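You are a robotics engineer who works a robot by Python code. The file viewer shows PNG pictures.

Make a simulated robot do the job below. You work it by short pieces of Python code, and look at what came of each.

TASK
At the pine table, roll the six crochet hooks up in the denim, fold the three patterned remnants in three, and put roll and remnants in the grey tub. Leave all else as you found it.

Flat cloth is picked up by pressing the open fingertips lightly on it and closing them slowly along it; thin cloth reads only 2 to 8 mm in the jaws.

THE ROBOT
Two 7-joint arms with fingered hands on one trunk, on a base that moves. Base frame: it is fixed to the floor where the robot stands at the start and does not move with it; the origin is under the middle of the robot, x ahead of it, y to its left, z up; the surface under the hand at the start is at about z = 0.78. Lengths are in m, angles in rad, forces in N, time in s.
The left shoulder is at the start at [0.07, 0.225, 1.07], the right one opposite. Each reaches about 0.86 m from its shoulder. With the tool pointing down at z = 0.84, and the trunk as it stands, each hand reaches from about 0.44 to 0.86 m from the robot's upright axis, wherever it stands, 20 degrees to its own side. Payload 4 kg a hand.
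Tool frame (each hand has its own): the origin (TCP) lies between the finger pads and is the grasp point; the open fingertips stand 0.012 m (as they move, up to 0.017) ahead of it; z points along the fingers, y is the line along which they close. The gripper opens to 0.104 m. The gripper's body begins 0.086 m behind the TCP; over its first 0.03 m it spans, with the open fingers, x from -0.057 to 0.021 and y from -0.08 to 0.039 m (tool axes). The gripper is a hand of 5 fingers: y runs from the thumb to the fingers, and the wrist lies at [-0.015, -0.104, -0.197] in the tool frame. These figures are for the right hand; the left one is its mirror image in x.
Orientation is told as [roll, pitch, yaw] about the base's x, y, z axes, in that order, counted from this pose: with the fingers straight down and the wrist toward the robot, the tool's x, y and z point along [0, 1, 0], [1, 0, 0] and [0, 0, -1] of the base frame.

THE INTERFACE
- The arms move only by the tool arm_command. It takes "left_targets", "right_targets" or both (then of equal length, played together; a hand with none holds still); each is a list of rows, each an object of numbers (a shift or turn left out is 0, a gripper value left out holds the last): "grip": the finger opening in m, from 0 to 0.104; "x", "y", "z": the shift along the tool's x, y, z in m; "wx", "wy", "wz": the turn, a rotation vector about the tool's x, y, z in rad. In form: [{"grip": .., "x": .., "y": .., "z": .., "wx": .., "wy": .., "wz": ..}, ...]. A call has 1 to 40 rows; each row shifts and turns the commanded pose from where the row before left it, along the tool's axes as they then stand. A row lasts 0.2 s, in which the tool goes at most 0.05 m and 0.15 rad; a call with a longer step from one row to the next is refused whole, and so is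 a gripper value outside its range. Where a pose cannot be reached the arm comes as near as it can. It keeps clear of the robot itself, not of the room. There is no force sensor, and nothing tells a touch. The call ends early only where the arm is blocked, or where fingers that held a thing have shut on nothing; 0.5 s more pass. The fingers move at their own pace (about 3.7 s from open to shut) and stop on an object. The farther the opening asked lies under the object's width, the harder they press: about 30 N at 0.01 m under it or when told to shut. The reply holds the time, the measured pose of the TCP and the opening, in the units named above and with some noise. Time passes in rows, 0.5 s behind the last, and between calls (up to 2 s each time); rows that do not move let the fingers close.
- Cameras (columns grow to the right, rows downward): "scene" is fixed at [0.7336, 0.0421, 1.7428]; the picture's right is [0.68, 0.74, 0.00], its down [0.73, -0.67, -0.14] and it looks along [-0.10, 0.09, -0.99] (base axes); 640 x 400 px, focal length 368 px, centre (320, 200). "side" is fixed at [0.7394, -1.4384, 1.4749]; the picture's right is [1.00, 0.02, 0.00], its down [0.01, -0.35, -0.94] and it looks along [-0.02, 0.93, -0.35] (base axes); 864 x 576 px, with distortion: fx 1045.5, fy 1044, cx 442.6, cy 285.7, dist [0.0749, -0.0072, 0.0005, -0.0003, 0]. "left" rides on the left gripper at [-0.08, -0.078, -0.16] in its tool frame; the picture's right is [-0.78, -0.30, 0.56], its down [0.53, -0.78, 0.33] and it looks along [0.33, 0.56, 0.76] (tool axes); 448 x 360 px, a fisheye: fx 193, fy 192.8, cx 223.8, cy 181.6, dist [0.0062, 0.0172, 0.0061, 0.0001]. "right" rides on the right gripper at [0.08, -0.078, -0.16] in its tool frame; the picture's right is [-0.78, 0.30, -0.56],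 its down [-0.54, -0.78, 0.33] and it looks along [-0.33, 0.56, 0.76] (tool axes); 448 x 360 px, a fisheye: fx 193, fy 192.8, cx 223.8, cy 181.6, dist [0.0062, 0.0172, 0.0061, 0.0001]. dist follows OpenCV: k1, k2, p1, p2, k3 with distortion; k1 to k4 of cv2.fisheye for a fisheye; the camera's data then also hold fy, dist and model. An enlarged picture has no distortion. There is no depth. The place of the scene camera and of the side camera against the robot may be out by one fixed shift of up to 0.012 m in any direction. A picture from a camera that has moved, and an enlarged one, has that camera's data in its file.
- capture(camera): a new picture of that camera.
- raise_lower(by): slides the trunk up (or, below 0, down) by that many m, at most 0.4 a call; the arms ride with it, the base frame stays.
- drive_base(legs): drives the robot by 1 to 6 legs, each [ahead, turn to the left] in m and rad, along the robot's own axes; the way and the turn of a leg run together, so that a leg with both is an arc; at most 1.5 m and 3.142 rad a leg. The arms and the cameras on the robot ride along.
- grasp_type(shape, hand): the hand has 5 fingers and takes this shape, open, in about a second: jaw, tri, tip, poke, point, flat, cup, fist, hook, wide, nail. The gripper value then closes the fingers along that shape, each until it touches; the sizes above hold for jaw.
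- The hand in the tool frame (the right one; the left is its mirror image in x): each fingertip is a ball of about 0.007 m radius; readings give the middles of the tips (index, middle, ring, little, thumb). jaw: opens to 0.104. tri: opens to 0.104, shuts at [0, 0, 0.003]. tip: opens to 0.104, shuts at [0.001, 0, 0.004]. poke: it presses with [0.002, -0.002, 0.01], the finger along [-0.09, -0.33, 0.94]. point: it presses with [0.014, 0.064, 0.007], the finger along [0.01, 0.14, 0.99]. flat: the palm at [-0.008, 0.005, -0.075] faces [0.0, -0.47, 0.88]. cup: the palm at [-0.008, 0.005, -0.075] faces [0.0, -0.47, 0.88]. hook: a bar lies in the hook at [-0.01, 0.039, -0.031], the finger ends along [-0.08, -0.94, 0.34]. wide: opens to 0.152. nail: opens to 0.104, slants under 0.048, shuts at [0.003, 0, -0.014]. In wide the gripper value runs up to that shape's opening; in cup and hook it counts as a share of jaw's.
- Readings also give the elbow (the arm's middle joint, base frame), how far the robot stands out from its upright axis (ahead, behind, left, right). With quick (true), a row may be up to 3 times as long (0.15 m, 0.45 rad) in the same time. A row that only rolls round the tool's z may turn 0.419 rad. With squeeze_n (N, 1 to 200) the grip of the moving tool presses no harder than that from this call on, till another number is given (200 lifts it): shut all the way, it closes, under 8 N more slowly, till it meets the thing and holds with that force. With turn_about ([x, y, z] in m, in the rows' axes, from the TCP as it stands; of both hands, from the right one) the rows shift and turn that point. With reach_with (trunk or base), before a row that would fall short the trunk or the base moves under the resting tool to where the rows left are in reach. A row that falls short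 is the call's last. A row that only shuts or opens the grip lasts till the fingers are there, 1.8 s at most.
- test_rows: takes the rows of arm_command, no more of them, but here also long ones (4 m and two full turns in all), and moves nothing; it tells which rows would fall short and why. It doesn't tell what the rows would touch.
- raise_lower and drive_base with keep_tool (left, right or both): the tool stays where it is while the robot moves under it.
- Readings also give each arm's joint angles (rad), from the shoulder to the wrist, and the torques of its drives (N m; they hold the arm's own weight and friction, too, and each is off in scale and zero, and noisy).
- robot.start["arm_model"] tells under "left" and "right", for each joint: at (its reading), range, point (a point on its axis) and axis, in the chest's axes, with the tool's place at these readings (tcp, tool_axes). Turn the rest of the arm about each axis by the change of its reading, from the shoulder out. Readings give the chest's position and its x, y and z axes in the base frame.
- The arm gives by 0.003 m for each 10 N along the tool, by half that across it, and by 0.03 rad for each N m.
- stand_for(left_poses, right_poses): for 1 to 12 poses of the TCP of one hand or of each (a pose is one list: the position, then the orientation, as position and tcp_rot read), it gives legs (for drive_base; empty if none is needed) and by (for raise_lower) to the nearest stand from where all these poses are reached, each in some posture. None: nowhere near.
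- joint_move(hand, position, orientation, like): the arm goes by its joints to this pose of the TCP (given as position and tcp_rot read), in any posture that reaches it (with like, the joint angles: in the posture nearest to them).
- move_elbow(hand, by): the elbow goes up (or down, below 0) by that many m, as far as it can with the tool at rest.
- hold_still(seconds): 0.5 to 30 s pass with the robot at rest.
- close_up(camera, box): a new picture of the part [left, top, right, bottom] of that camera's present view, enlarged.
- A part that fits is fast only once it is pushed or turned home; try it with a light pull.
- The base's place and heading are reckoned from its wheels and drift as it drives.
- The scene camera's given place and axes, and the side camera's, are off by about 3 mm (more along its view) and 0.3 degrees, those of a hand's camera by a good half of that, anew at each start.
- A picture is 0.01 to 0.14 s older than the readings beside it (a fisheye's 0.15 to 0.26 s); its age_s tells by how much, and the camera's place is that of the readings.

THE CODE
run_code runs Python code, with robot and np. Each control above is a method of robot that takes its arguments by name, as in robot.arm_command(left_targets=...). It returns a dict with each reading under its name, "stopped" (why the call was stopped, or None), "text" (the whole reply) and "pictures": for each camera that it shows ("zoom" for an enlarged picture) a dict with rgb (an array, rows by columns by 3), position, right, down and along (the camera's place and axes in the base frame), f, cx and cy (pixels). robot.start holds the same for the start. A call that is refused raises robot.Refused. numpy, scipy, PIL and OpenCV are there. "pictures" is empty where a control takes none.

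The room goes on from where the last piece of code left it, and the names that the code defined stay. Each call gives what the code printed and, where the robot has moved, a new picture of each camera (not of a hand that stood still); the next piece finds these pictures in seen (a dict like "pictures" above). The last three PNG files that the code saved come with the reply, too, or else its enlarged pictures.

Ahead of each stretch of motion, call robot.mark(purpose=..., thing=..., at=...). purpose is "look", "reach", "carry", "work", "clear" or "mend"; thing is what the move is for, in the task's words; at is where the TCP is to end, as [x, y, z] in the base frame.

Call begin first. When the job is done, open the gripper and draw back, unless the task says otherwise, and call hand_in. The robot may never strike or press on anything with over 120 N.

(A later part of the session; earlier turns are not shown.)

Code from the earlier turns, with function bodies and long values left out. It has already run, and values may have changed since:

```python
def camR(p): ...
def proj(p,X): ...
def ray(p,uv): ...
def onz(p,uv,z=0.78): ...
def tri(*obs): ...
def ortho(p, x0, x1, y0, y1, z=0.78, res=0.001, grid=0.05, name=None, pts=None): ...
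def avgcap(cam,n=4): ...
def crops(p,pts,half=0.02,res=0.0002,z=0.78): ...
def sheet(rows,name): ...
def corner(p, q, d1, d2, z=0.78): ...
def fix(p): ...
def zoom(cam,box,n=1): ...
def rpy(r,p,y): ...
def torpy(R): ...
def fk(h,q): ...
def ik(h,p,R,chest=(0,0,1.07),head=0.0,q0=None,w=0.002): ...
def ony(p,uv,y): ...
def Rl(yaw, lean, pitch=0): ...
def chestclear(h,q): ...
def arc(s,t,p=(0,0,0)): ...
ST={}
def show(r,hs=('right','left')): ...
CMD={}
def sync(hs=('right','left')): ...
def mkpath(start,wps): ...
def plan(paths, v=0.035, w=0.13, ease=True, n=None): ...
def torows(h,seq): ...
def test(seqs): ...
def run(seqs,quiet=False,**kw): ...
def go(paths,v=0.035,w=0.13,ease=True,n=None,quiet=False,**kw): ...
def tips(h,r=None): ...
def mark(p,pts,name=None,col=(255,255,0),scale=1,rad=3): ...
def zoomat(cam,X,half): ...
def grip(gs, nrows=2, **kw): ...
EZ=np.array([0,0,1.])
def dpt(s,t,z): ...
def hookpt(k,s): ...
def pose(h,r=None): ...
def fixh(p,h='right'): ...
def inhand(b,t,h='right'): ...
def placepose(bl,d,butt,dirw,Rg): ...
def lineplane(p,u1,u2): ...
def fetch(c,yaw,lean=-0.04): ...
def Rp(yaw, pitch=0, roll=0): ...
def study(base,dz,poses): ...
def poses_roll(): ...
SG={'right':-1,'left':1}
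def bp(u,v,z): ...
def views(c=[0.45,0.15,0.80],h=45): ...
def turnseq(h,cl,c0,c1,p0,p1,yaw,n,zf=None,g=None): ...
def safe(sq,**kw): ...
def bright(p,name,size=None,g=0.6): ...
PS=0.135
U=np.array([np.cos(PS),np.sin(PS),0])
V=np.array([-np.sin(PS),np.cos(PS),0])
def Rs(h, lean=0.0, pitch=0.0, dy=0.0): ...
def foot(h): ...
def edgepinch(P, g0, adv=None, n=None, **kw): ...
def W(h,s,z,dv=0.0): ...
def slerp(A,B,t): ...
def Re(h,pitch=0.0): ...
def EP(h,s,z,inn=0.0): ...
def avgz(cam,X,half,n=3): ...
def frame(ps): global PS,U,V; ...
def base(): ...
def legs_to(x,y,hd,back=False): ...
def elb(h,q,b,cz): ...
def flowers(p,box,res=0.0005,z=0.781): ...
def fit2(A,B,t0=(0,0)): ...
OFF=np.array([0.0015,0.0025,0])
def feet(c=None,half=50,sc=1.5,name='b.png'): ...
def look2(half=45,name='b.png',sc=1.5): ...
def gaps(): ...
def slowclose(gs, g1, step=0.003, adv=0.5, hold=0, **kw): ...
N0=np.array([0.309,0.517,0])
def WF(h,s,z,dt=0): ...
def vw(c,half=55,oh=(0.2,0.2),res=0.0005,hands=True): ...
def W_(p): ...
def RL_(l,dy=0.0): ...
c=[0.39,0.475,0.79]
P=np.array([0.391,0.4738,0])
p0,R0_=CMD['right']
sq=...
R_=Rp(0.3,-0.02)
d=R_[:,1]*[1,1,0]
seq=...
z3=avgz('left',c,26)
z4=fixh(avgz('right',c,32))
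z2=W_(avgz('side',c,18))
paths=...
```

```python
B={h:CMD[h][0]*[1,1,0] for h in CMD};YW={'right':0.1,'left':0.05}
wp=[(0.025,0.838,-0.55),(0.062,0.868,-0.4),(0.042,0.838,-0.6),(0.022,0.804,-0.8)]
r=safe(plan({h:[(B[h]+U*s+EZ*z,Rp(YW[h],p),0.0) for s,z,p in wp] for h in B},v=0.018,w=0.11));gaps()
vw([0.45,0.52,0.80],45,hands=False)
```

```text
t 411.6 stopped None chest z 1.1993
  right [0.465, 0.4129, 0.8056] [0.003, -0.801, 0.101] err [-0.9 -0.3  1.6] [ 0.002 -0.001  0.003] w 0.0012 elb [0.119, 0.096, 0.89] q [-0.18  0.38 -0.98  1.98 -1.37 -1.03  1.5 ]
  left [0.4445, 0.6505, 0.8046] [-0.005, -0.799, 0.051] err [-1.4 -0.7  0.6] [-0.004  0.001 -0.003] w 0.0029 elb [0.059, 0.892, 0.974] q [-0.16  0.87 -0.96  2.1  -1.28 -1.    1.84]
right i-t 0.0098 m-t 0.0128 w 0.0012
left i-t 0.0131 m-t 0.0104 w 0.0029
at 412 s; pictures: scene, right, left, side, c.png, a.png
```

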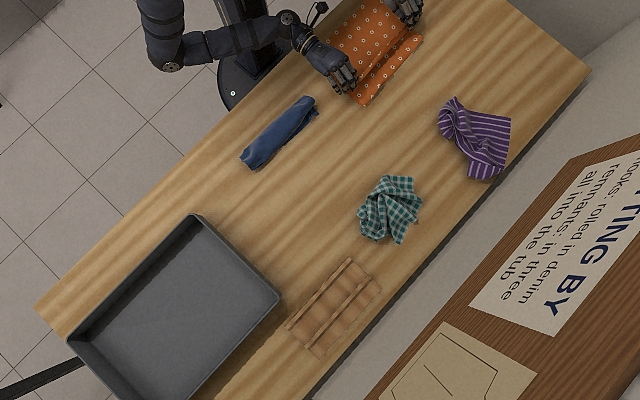

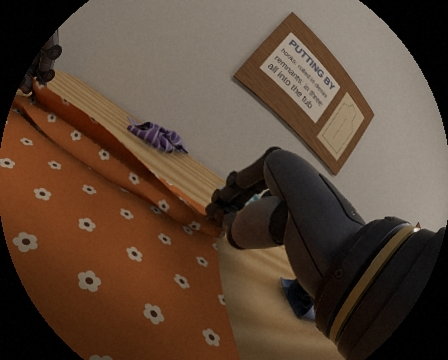

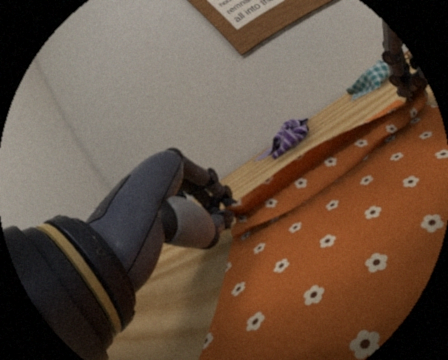

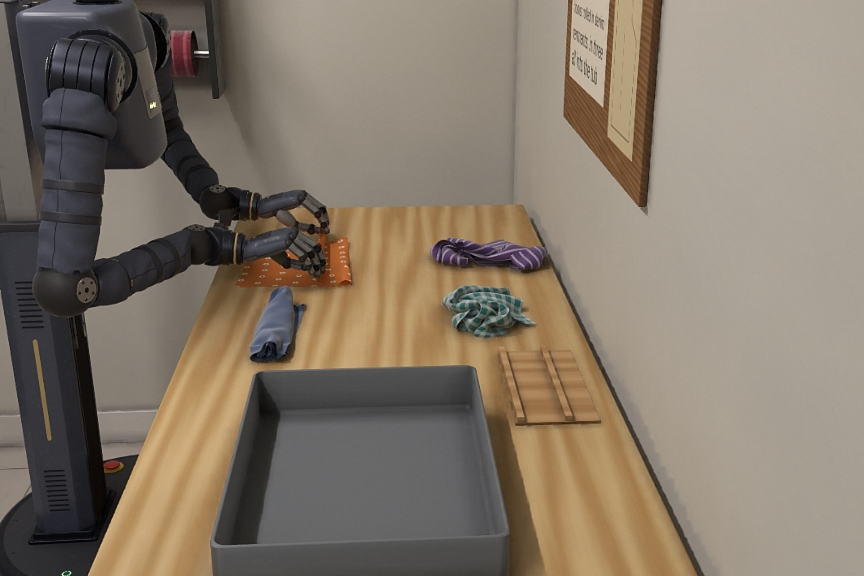

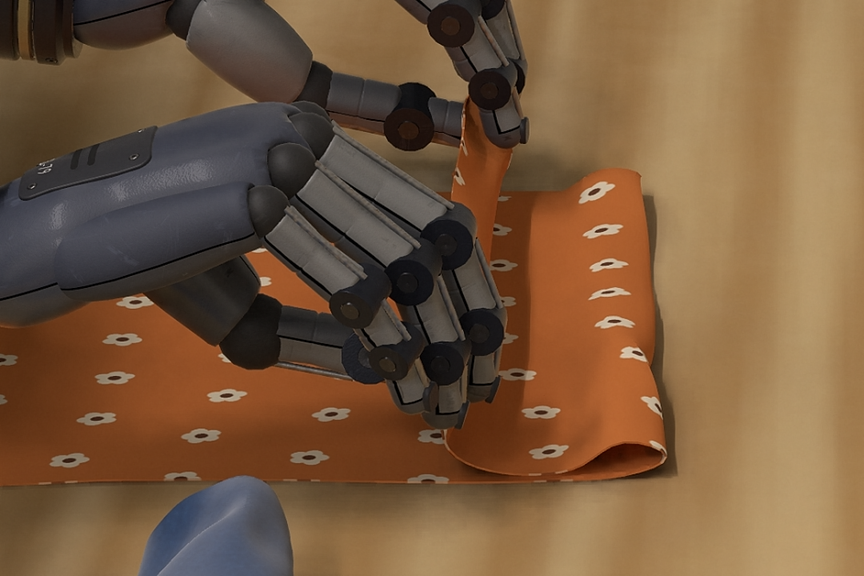

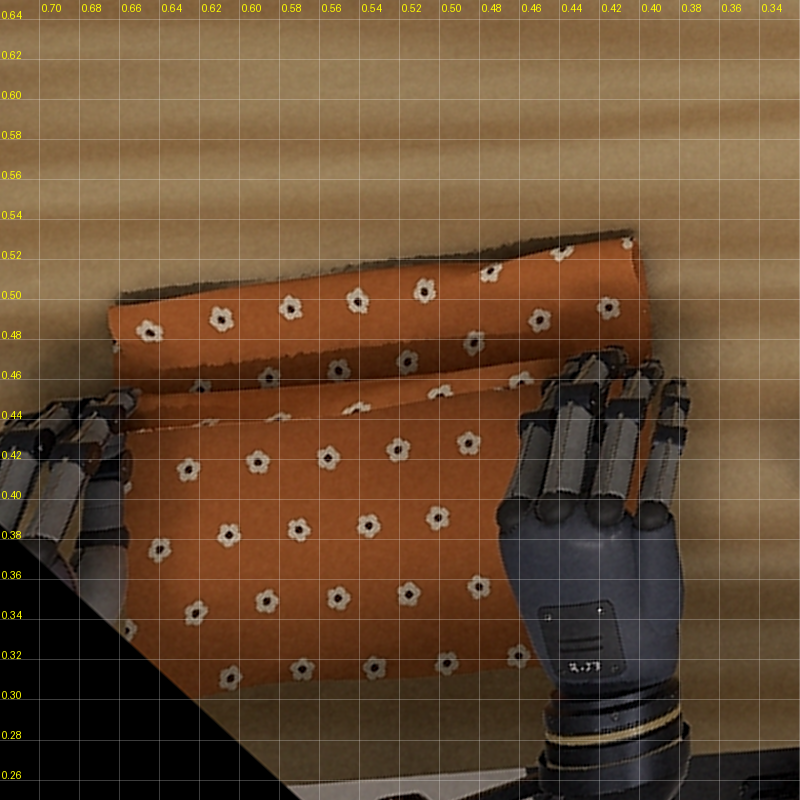

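```python
for h in B: print(h,((CMD[h][0]-N0)@U).round(3),((CMD[h][0]-N0)@V).round(3))
TT={'right':-0.119,'left':0.120}
def WZ(h,s,H): return N0+U*s+V*TT[h]+EZ*(0.785+H)
robot.mark(purpose='work',thing='orange flowered remnant',at=[0.50,0.536,0.81])
wp=[(0.185,0.085,-0.5),(0.24,0.15,-0.25),(0.295,0.19,-0.1)]
sq=plan({h:[(WZ(h,s,H),Rp(PS-0.02-SG[h]*0.03,p),0.0) for s,H,p in wp] for h in TT},v=0.028,w=0.12)
r=safe(sq);gaps()
vw([0.52,0.53,0.87],70,hands=False)
```

```text
right 0.146 -0.119
left 0.15 0.12
t 414.1 stopped None chest z 1.2
  right [0.6131, 0.4282, 0.9767] [0.004, -0.101, 0.112] err [-1.3  0.2  1.7] [ 0.004 -0.001  0.002] w 0.0012 elb [0.391, 0.173, 0.974] q [ 0.76  0.22 -0.74  1.95  0.18 -1.8   0.78]
  left [0.5885, 0.6654, 0.9756] [0.0, -0.098, 0.049] err [-2.  -0.5  0.6] [-0.     0.002 -0.001] w 0.0026 elb [0.276, 0.886, 1.035] q [ 0.8   0.74 -0.74  2.08  0.59 -1.54  0.83]
right i-t 0.0093 m-t 0.0132 w 0.0012
left i-t 0.0129 m-t 0.0115 w 0.0026
at 414 s; pictures: scene, right, left, side, c.png, a.png
```

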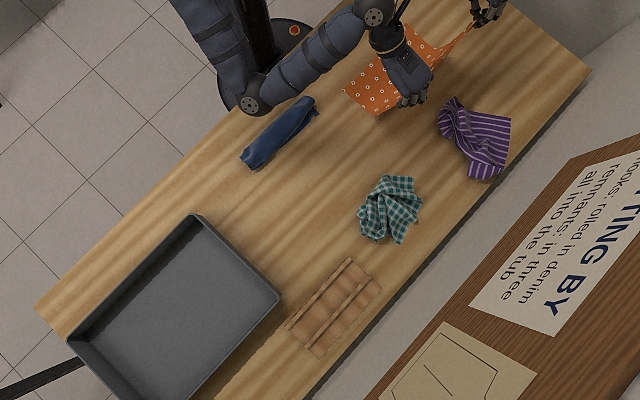

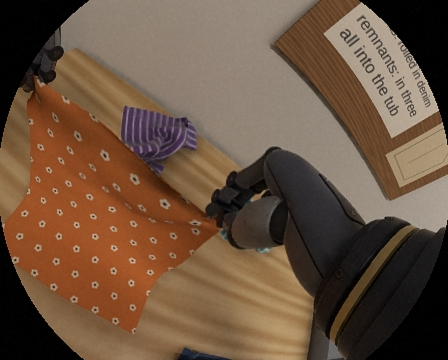

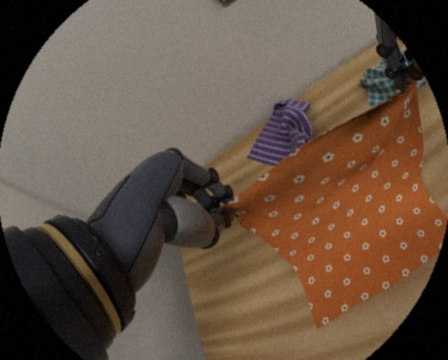

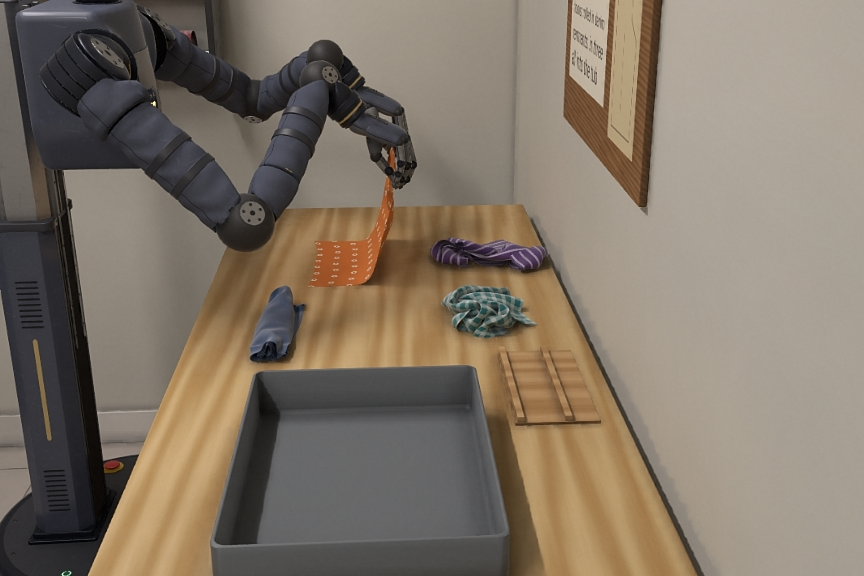

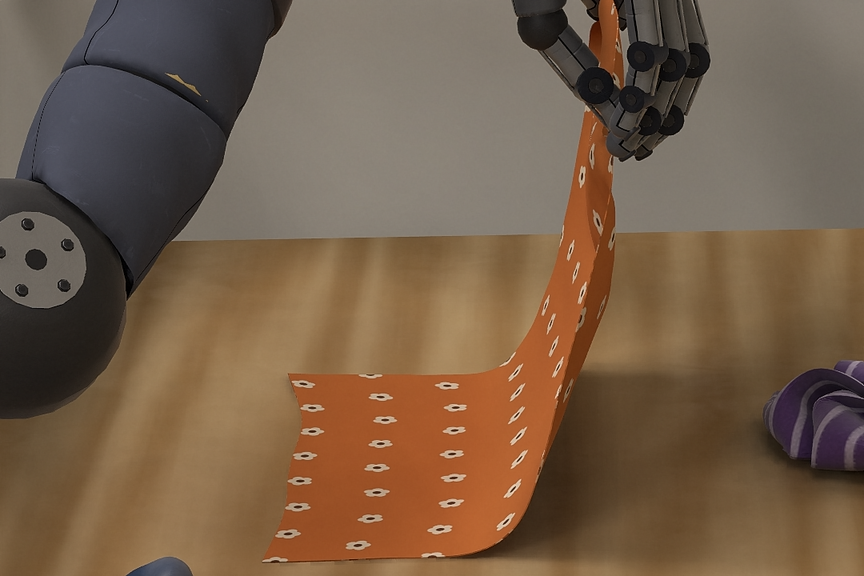

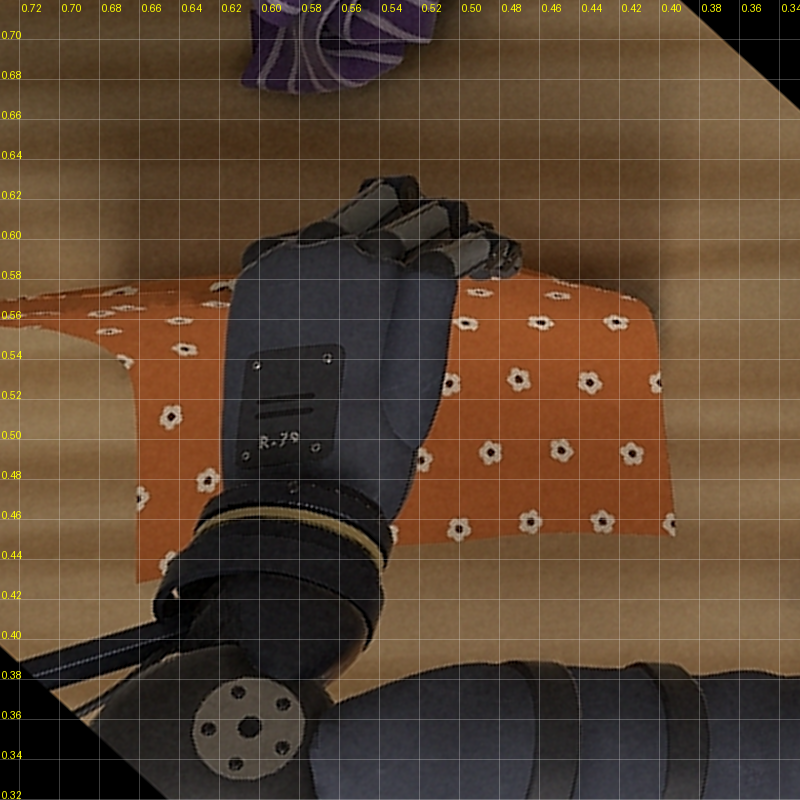

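```python
wp=[(0.232,0.193,0.0),(0.182,0.150,0.05),(0.128,0.097,0.1)]
r=safe(plan({h:[(WZ(h,s,H),Rp(PS-0.02-SG[h]*0.03,p),0.0) for s,H,p in wp] for h in TT},v=0.022,w=0.12));gaps()
vw([0.50,0.53,0.82],45,hands=False)
```

```text
t 416.9 stopped None chest z 1.2002
  right [0.4469, 0.411, 0.8825] [0.0, 0.096, 0.108] err [-1.3 -0.4  0.5] [ 0.    -0.004 -0.002] w 0.0012 elb [0.325, 0.122, 0.932] q [ 0.51  0.36 -0.99  2.3   0.18 -1.96  1.09]
  left [0.4225, 0.6487, 0.8824] [0.0, 0.094, 0.049] err [-1.9 -0.5  0.4] [ 0.    -0.006 -0.001] w 0.0026 elb [0.181, 0.918, 1.014] q [ 0.43  0.92 -0.8   2.45  0.49 -1.59  1.06]
right i-t 0.0093 m-t 0.0132 w 0.0012
left i-t 0.0117 m-t 0.0122 w 0.0026
at 417 s; pictures: scene, right, left, side, c.png, a.png
```

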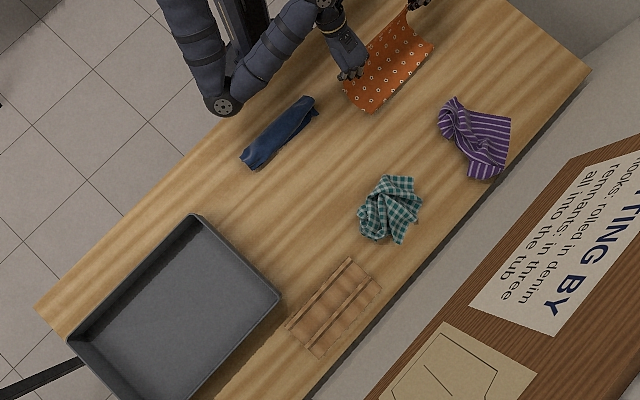

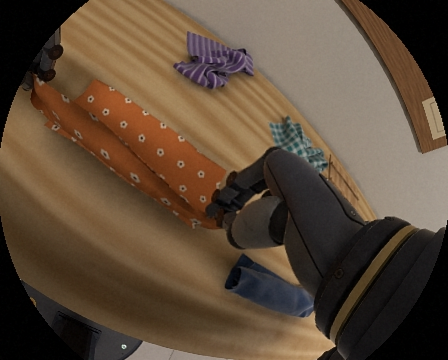

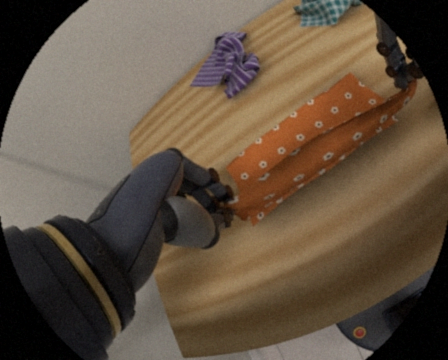

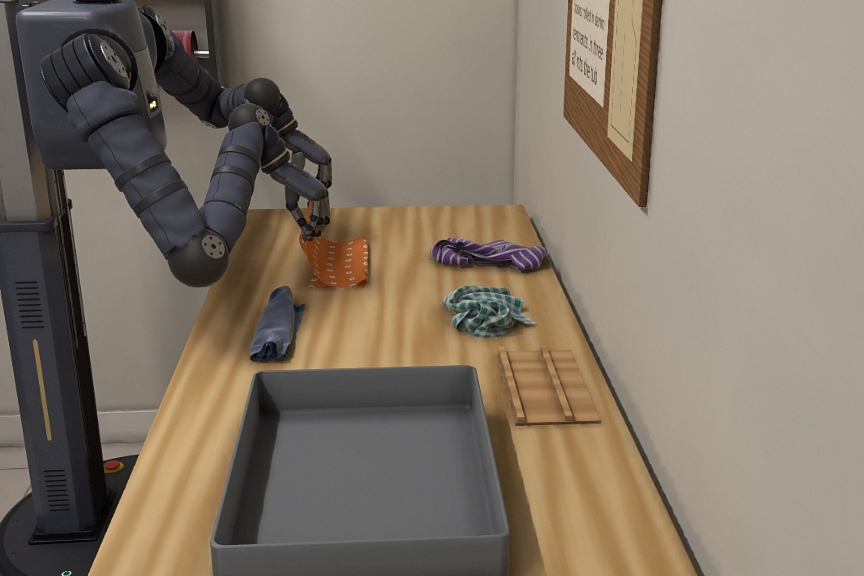

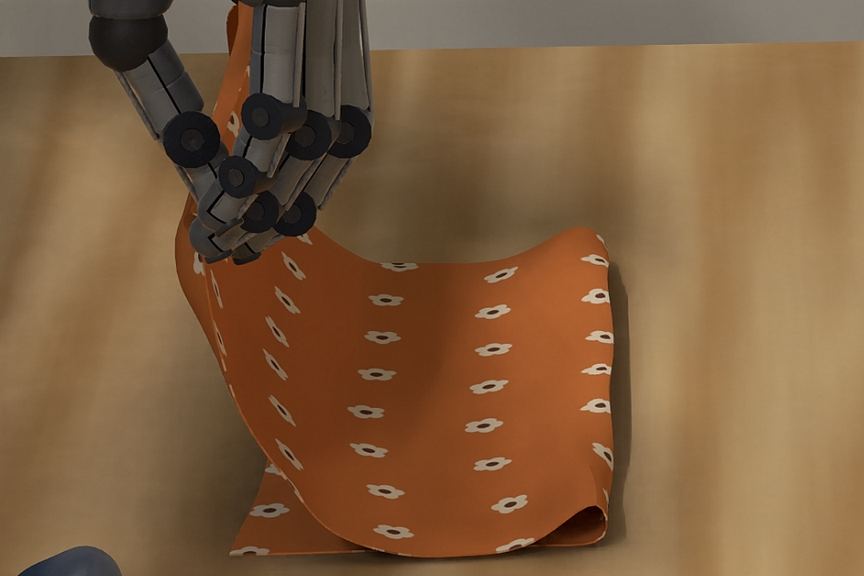

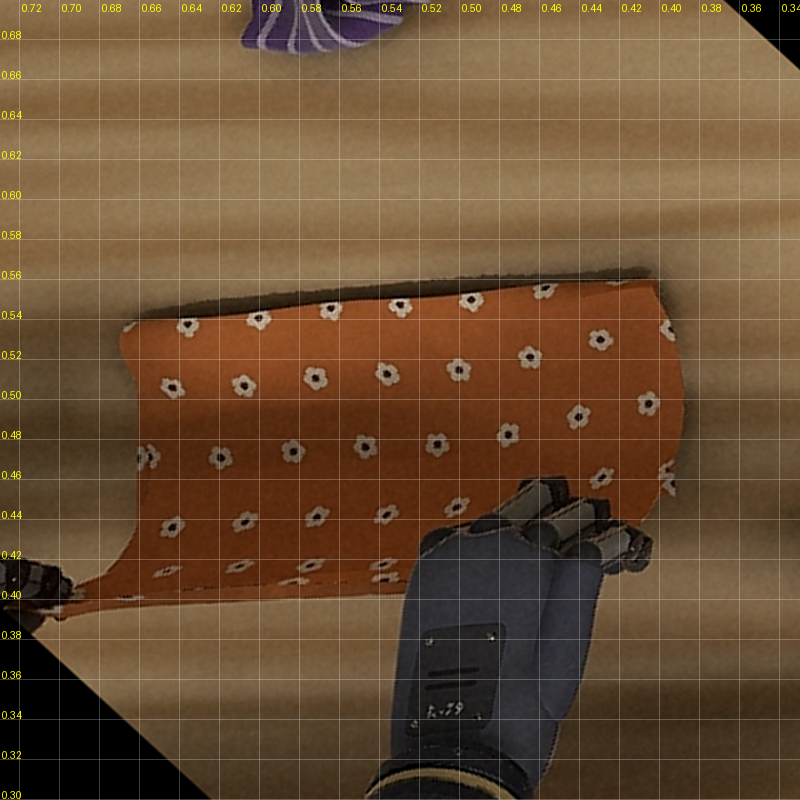

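```python
wp=[(0.165,0.073,0.2),(0.198,0.045,0.4),(0.221,0.023,0.6)]
sq=plan({h:[(WZ(h,s,H),Rp(PS-0.02-SG[h]*0.03,p),0.0) for s,H,p in wp] for h in TT},v=0.018,w=0.11)
r=safe(sq);gaps()
vw([0.51,0.53,0.80],40)
```

```text
t 419.0 stopped None chest z 1.1994
  right [0.5392, 0.4207, 0.8092] [0.002, 0.6, 0.108] err [-1.6  0.   1.2] [ 0.002  0.    -0.003] w 0.0012 elb [0.378, 0.171, 0.961] q [ 0.71  0.22 -0.84  1.53  0.64 -1.82  0.83]
  left [0.5159, 0.6582, 0.8088] [-0.002, 0.593, 0.052] err [-1.  -0.3  0.8] [-0.001 -0.007  0.003] w 0.0023 elb [0.283, 0.848, 0.997] q [ 0.72  0.6  -0.87  1.65  0.88 -1.68  0.7 ]
right i-t 0.009 m-t 0.0132 w 0.0012
left i-t 0.012 m-t 0.0113 w 0.0023
at 419 s; pictures: scene, right, left, side, c.png, a.png, b.png
```

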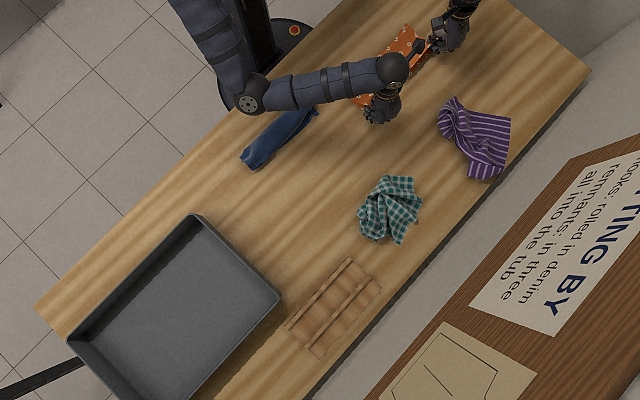

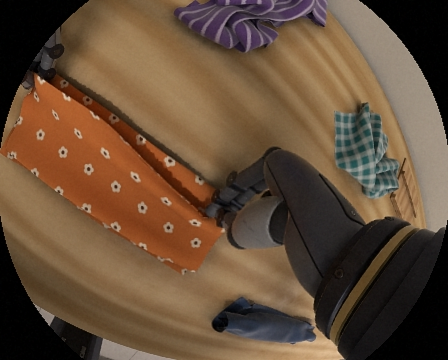

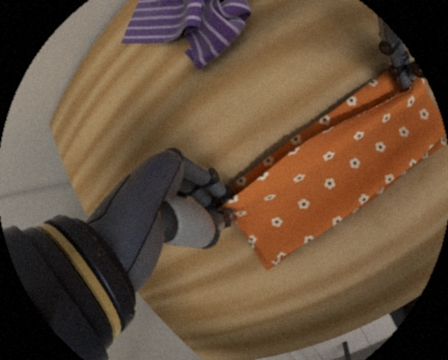

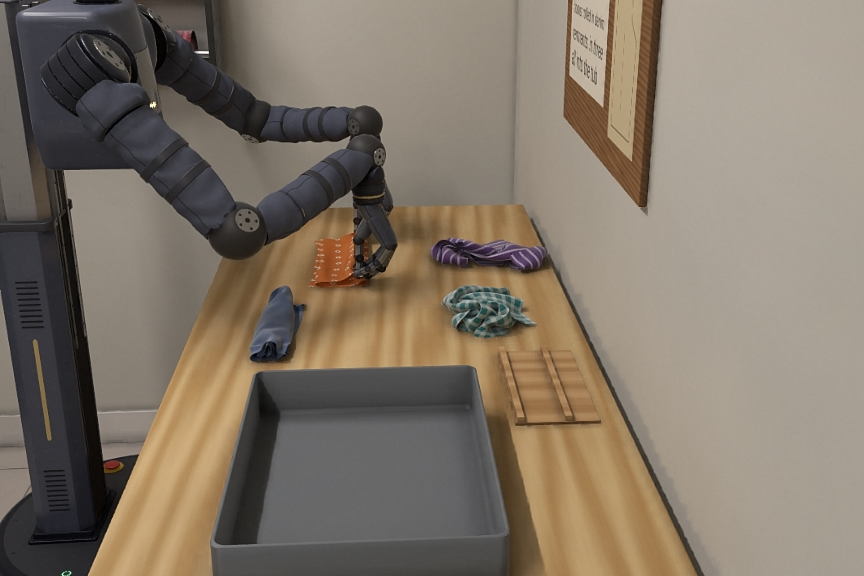

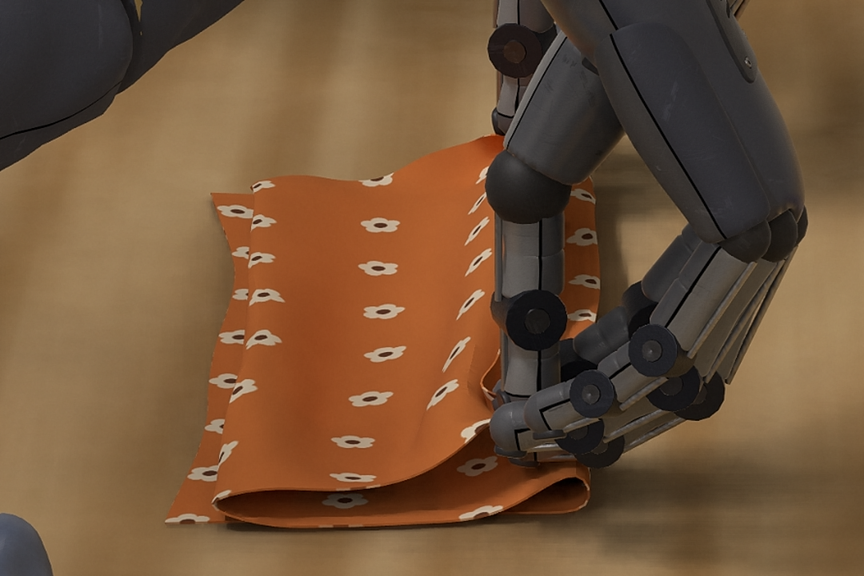

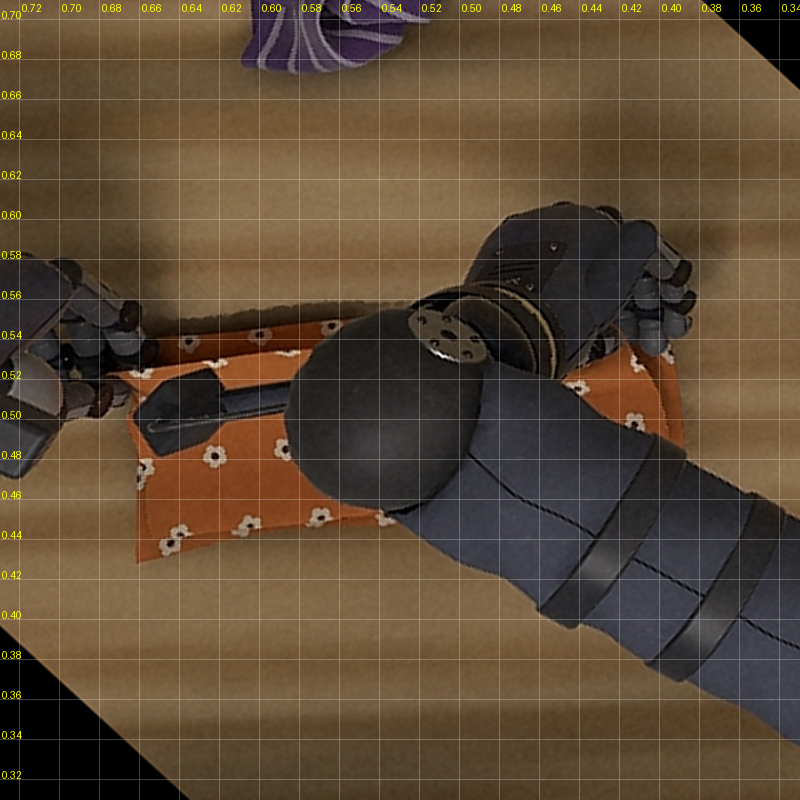

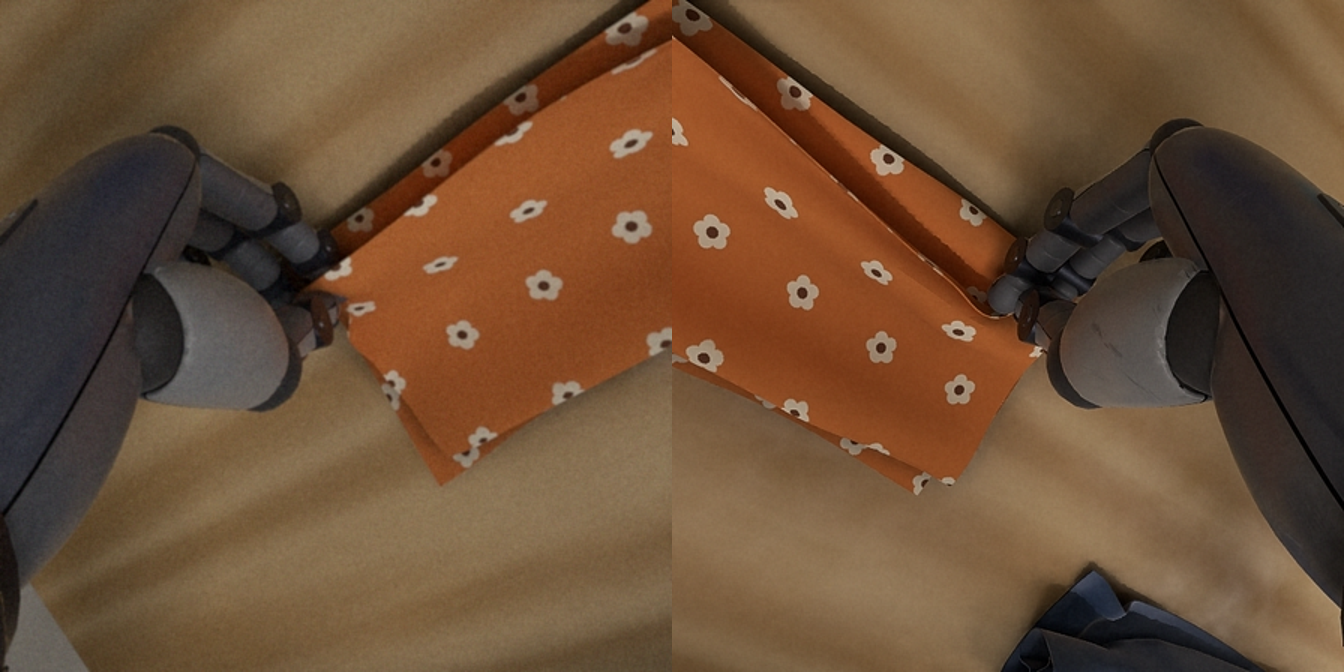

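```python
robot.mark(purpose='clear',thing='orange flowered remnant',at=[0.57,0.54,0.89])
seq={}
for h in TT:
    seq[h]=[(WZ(h,s,H)+V*SG[h]*o,Rp(PS-0.02-SG[h]*0.03,p),0.026) for s,H,o,p in [(0.222,0.024,0,0.6),(0.223,0.026,0,0.6),(0.225,0.028,0.001,0.6),(0.228,0.029,0.003,0.6),(0.234,0.030,0.010,0.58),(0.243,0.034,0.022,0.52),(0.252,0.048,0.030,0.42),(0.258,0.072,0.030,0.30),(0.262,0.098,0.026,0.18),(0.264,0.112,0.022,0.1)]]
r=safe(seq)
vw([0.51,0.53,0.80],40,hands=False)
c=[0.785,0.565,0.795]
PL=avgz('left',c,55);PR=fixh(avgz('right',c,55))
sheet([[bright(PL,None,(800,800),0.6),bright(PR,None,(800,800),0.6)]],'b.png')
```

```text
t 422.0 stopped None chest z 1.1995
  right [0.5844, 0.4028, 0.8983] [-0.002, 0.099, 0.107] err [-1.4 -0.3  1.3] [-0.002 -0.001 -0.003] w 0.0261 elb [0.379, 0.126, 0.973] q [ 0.72  0.36 -0.85  1.92  0.38 -1.74  0.91]
  left [0.556, 0.6848, 0.8979] [0.0, 0.101, 0.052] err [-1.5  0.2  0.9] [-0.     0.001  0.002] w 0.0258 elb [0.248, 0.894, 1.02] q [ 0.68  0.79 -0.76  2.01  0.66 -1.5   0.79]
at 422 s; pictures: scene, right, left, side, c.png, a.png, b.png
```

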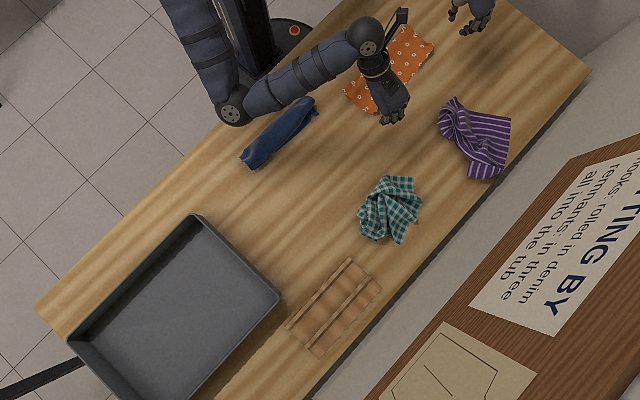

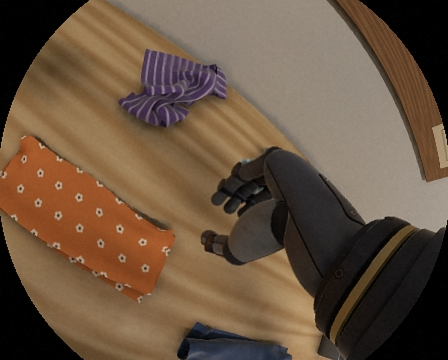

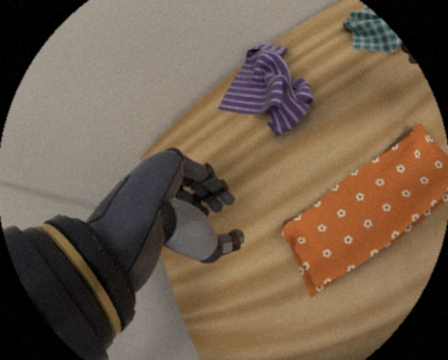

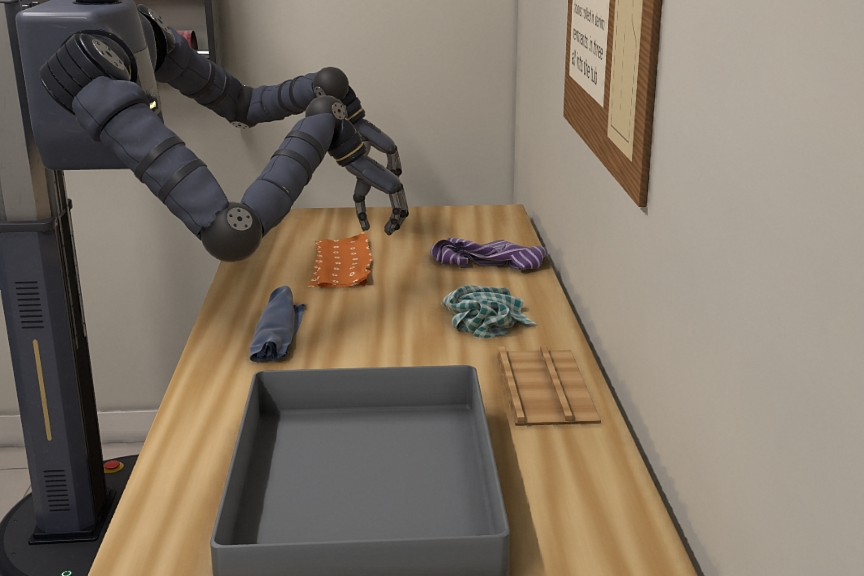

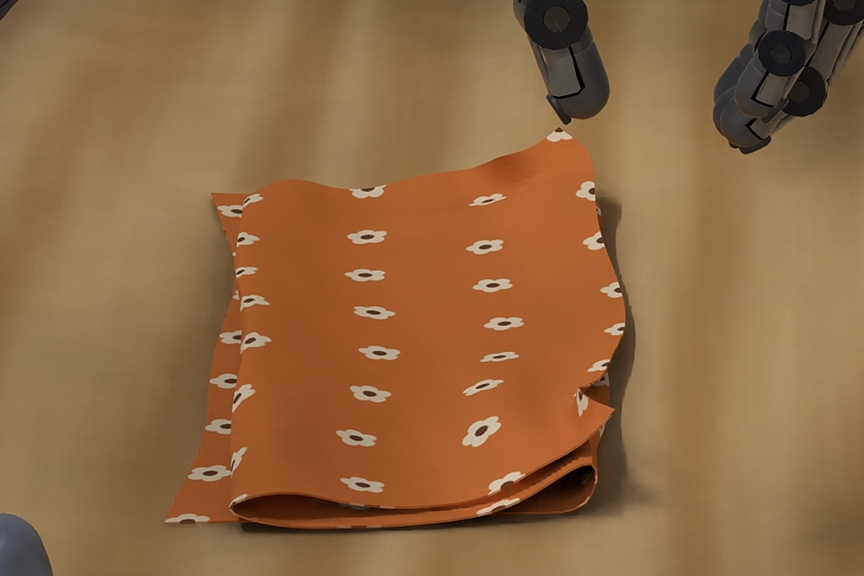

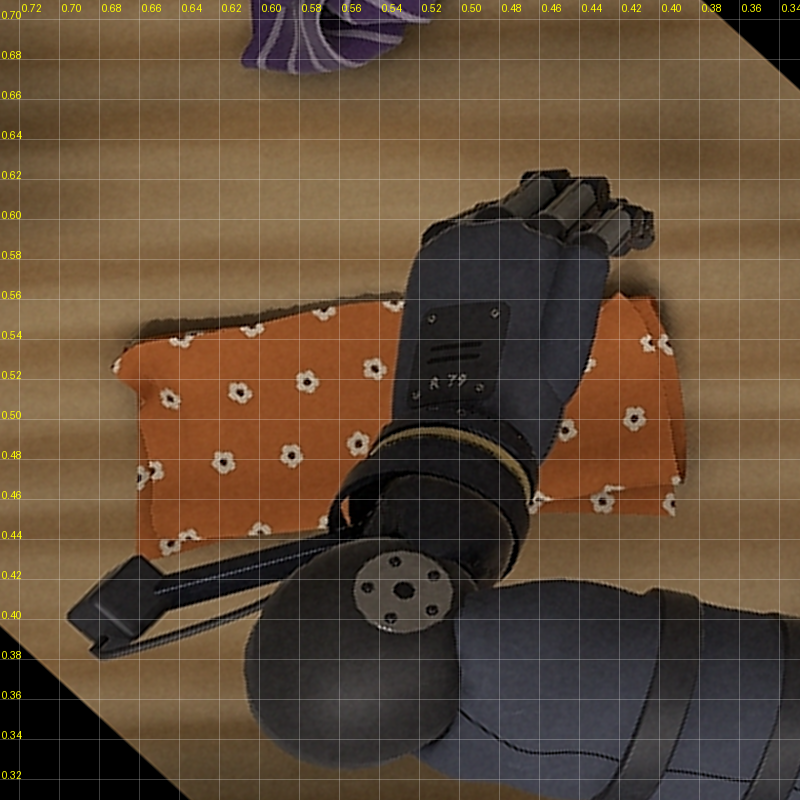

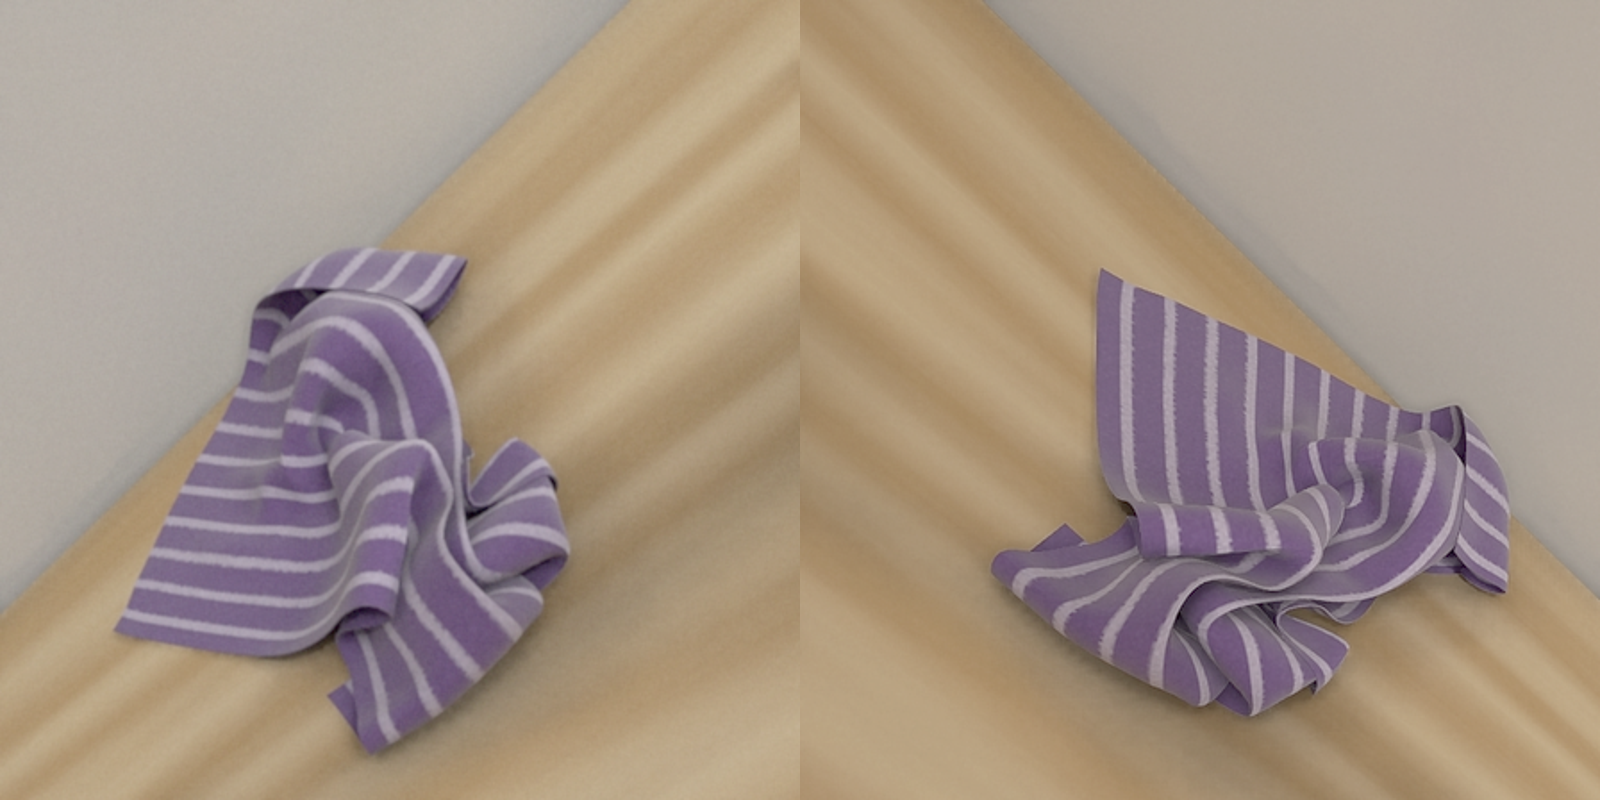

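```python
k=448/800
P1,e=tri((PL,(114*k,631*k)),(PR,((1101-800)*k,268*k)));print(P1.round(4),e,onz(PL,(114*k,631*k),0.781).round(4),onz(PR,(301*k,268*k),0.781).round(4))
for b in [(0.16,0.42,-0.146),(0.165,0.415,-0.25)]:
    print(b)
    q=np.array(ST['r']['left_joint angles'])
    for nm,p,R_ in [('p-1.7',[0.823,0.655,0.79],Rp(-1.7,0)),('p-1.45',[0.823,0.655,0.79],Rp(-1.45,0)),('mid',[0.75,0.58,1.0],Rp(-1.0,-0.3)),('hi',[0.66,0.42,1.22],Rp(-0.4,-0.5,-0.6))]:
        q,e,er=ik('left',np.array(p),R_,chest=(b[0],b[1],1.2),head=b[2],q0=q)
        print('  ',nm,q.round(2),round(e,3),round(er,2),round(chestclear('left',q),2),elb('left',q,b,1.2).round(3))
print(arc(0.10,-0.3,tuple(base())))
```

```text
[0.822  0.6791 0.7846] [0.0017, 0.0017] [0.8235 0.6796 0.781 ] [0.8284 0.6828 0.781 ]
(0.16, 0.42, -0.146)
   p-1.7 [ 1.07  0.4  -0.42  0.3   1.19 -1.55 -1.9 ] 0.0 0.0 0.28 [0.555 0.71  1.069]
   p-1.45 [ 0.86  0.48 -0.34  0.69  1.21 -1.47 -1.53] 0.0 0.0 0.27 [0.517 0.743 1.021]
   mid [ 0.52  0.48  0.07  1.81  1.14 -1.56 -0.54] 0.0 0.0 0.26 [0.444 0.762 0.956]
   hi [ 0.85  0.05  0.01  2.25  0.78 -1.81  0.53] 0.0 0.0 0.21 [0.522 0.61  0.997]
(0.165, 0.415, -0.25)
   p-1.7 [ 0.84  0.61 -0.39  0.66  1.33 -1.58 -1.74] 0.0 0.0 0.29 [0.544 0.74  1.031]
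   p-1.45 [ 0.69  0.66 -0.31  0.89  1.34 -1.45 -1.45] 0.0 0.0 0.29 [0.515 0.762 1.009]
   mid [ 0.35  0.66  0.18  1.9   1.26 -1.48 -0.49] 0.0 0.0 0.28 [0.443 0.788 0.964]
   hi [ 0.82  0.28  0.06  2.34  0.91 -1.77  0.67] 0.0 0.0 0.22 [0.549 0.645 0.998]
(np.float64(0.15992003653783562), np.float64(0.4184188466231656), np.float64(-0.196))
at 422 s; pictures: none, as the robot has not moved
```

```python
robot.mark(purpose='reach',thing='purple striped remnant',at=[0.826,0.66,0.789])
r=robot.drive_base(legs=[[0.10,-0.32]]);show(r);sync()
c=[0.80,0.62,0.785]
PL=avgz('left',c,50);PR=fixh(avgz('right',c,45));ZP=avgz('scene',[0.79,0.60,0.79],48)
sheet([[ortho(p,0.68,0.92,0.50,0.74,z=0.7815,res=0.0004,grid=0.02) for p in (PL,PR,ZP)]],'a.png')
```

```text
t 424.0 stopped None base [0.158, 0.4144, -0.229] chest [0.1565, 0.4192, 1.1996]
  right [0.6461, 0.2293, 0.8989] [-0.002, 0.101, -0.222] w 0.0261 q [0.724, 0.365, -0.845, 1.915, 0.384, -1.745, 0.904] elb [0.3629, 0.034, 0.974]
  left [0.7104, 0.5058, 0.8978] [-0.003, 0.094, -0.284] w 0.0258 q [0.675, 0.791, -0.756, 2.009, 0.665, -1.487, 0.785] elb [0.485, 0.804, 1.02]
at 424 s; pictures: scene, right, left, side, a.png
```

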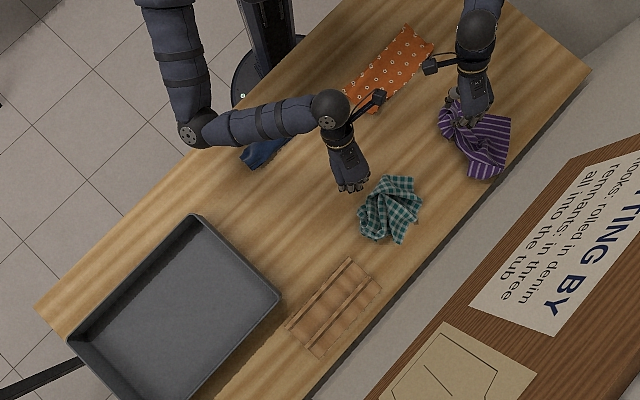

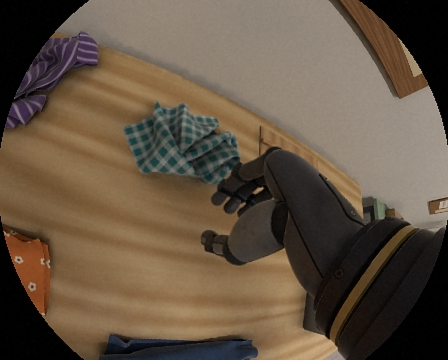

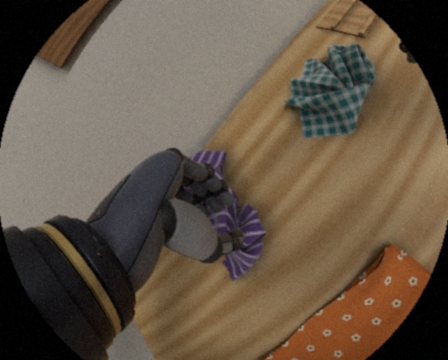

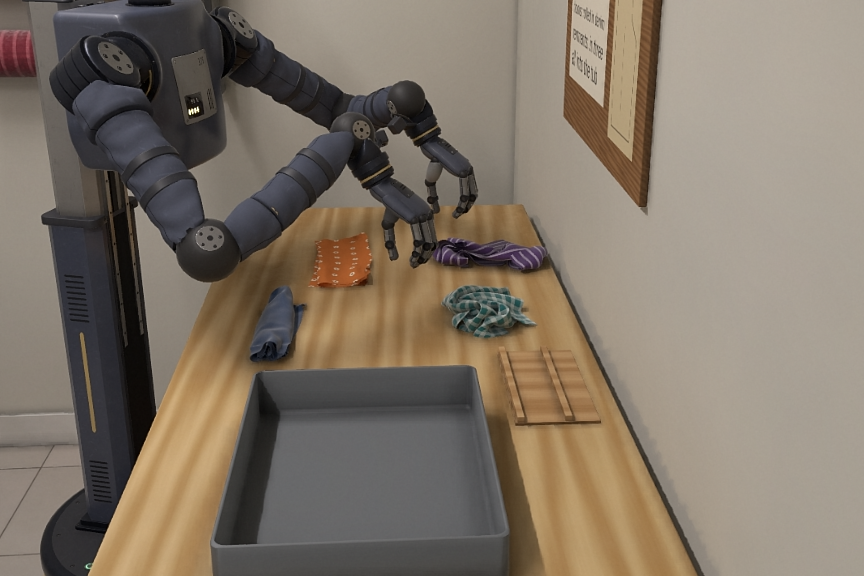

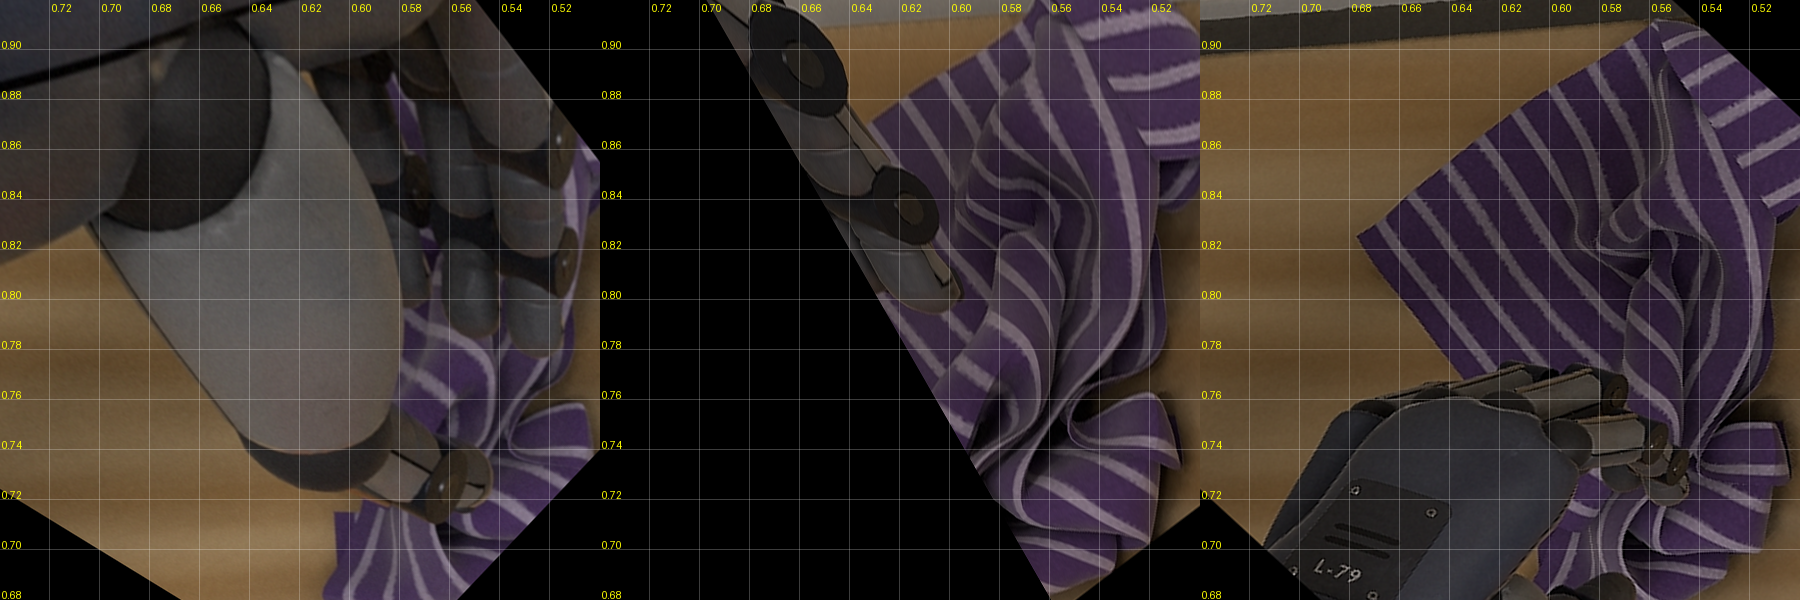

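```python
YP=-1.42;R_=Rp(YP,0.012);d=np.array([np.cos(YP),np.sin(YP),0])
P=np.array([0.8252,0.6614,0])+OFF;p0,R0_=CMD['left']
sq=plan({'left':[(np.array([0.785,0.61,0.875]),slerp(R0_,R_,0.65),0.036),(P+EZ*0.812,R_,0.036)]},v=0.03,w=0.14)
r=safe(sq,squeeze_n=25)
z=zoomat('left',P+EZ*0.785,45);mark(z,foot('left'),'b.png',scale=1.6)
ortho(z,0.77,0.89,0.60,0.72,z=0.7815,res=0.0002,grid=0.01,name='a.png',pts=tips('left'));print(tips('left').round(4))
```

```text
t 426.4 stopped None chest z 1.1996
  left [0.8265, 0.6631, 0.8124] [-0.004, 0.012, -1.422] err [-0.2 -0.8  0.4] [-0.001  0.004 -0.002] w 0.0351 elb [0.519, 0.787, 1.048] q [ 0.86  0.75 -0.68  0.85  1.59 -1.35 -1.4 ]
[[0.8241 0.6376 0.808 ]
 [0.841  0.6399 0.8084]
 [0.8568 0.6411 0.811 ]
 [0.8727 0.643  0.8233]
 [0.8221 0.6888 0.8098]]
at 426 s; pictures: scene, left, side, b.png, a.png
```

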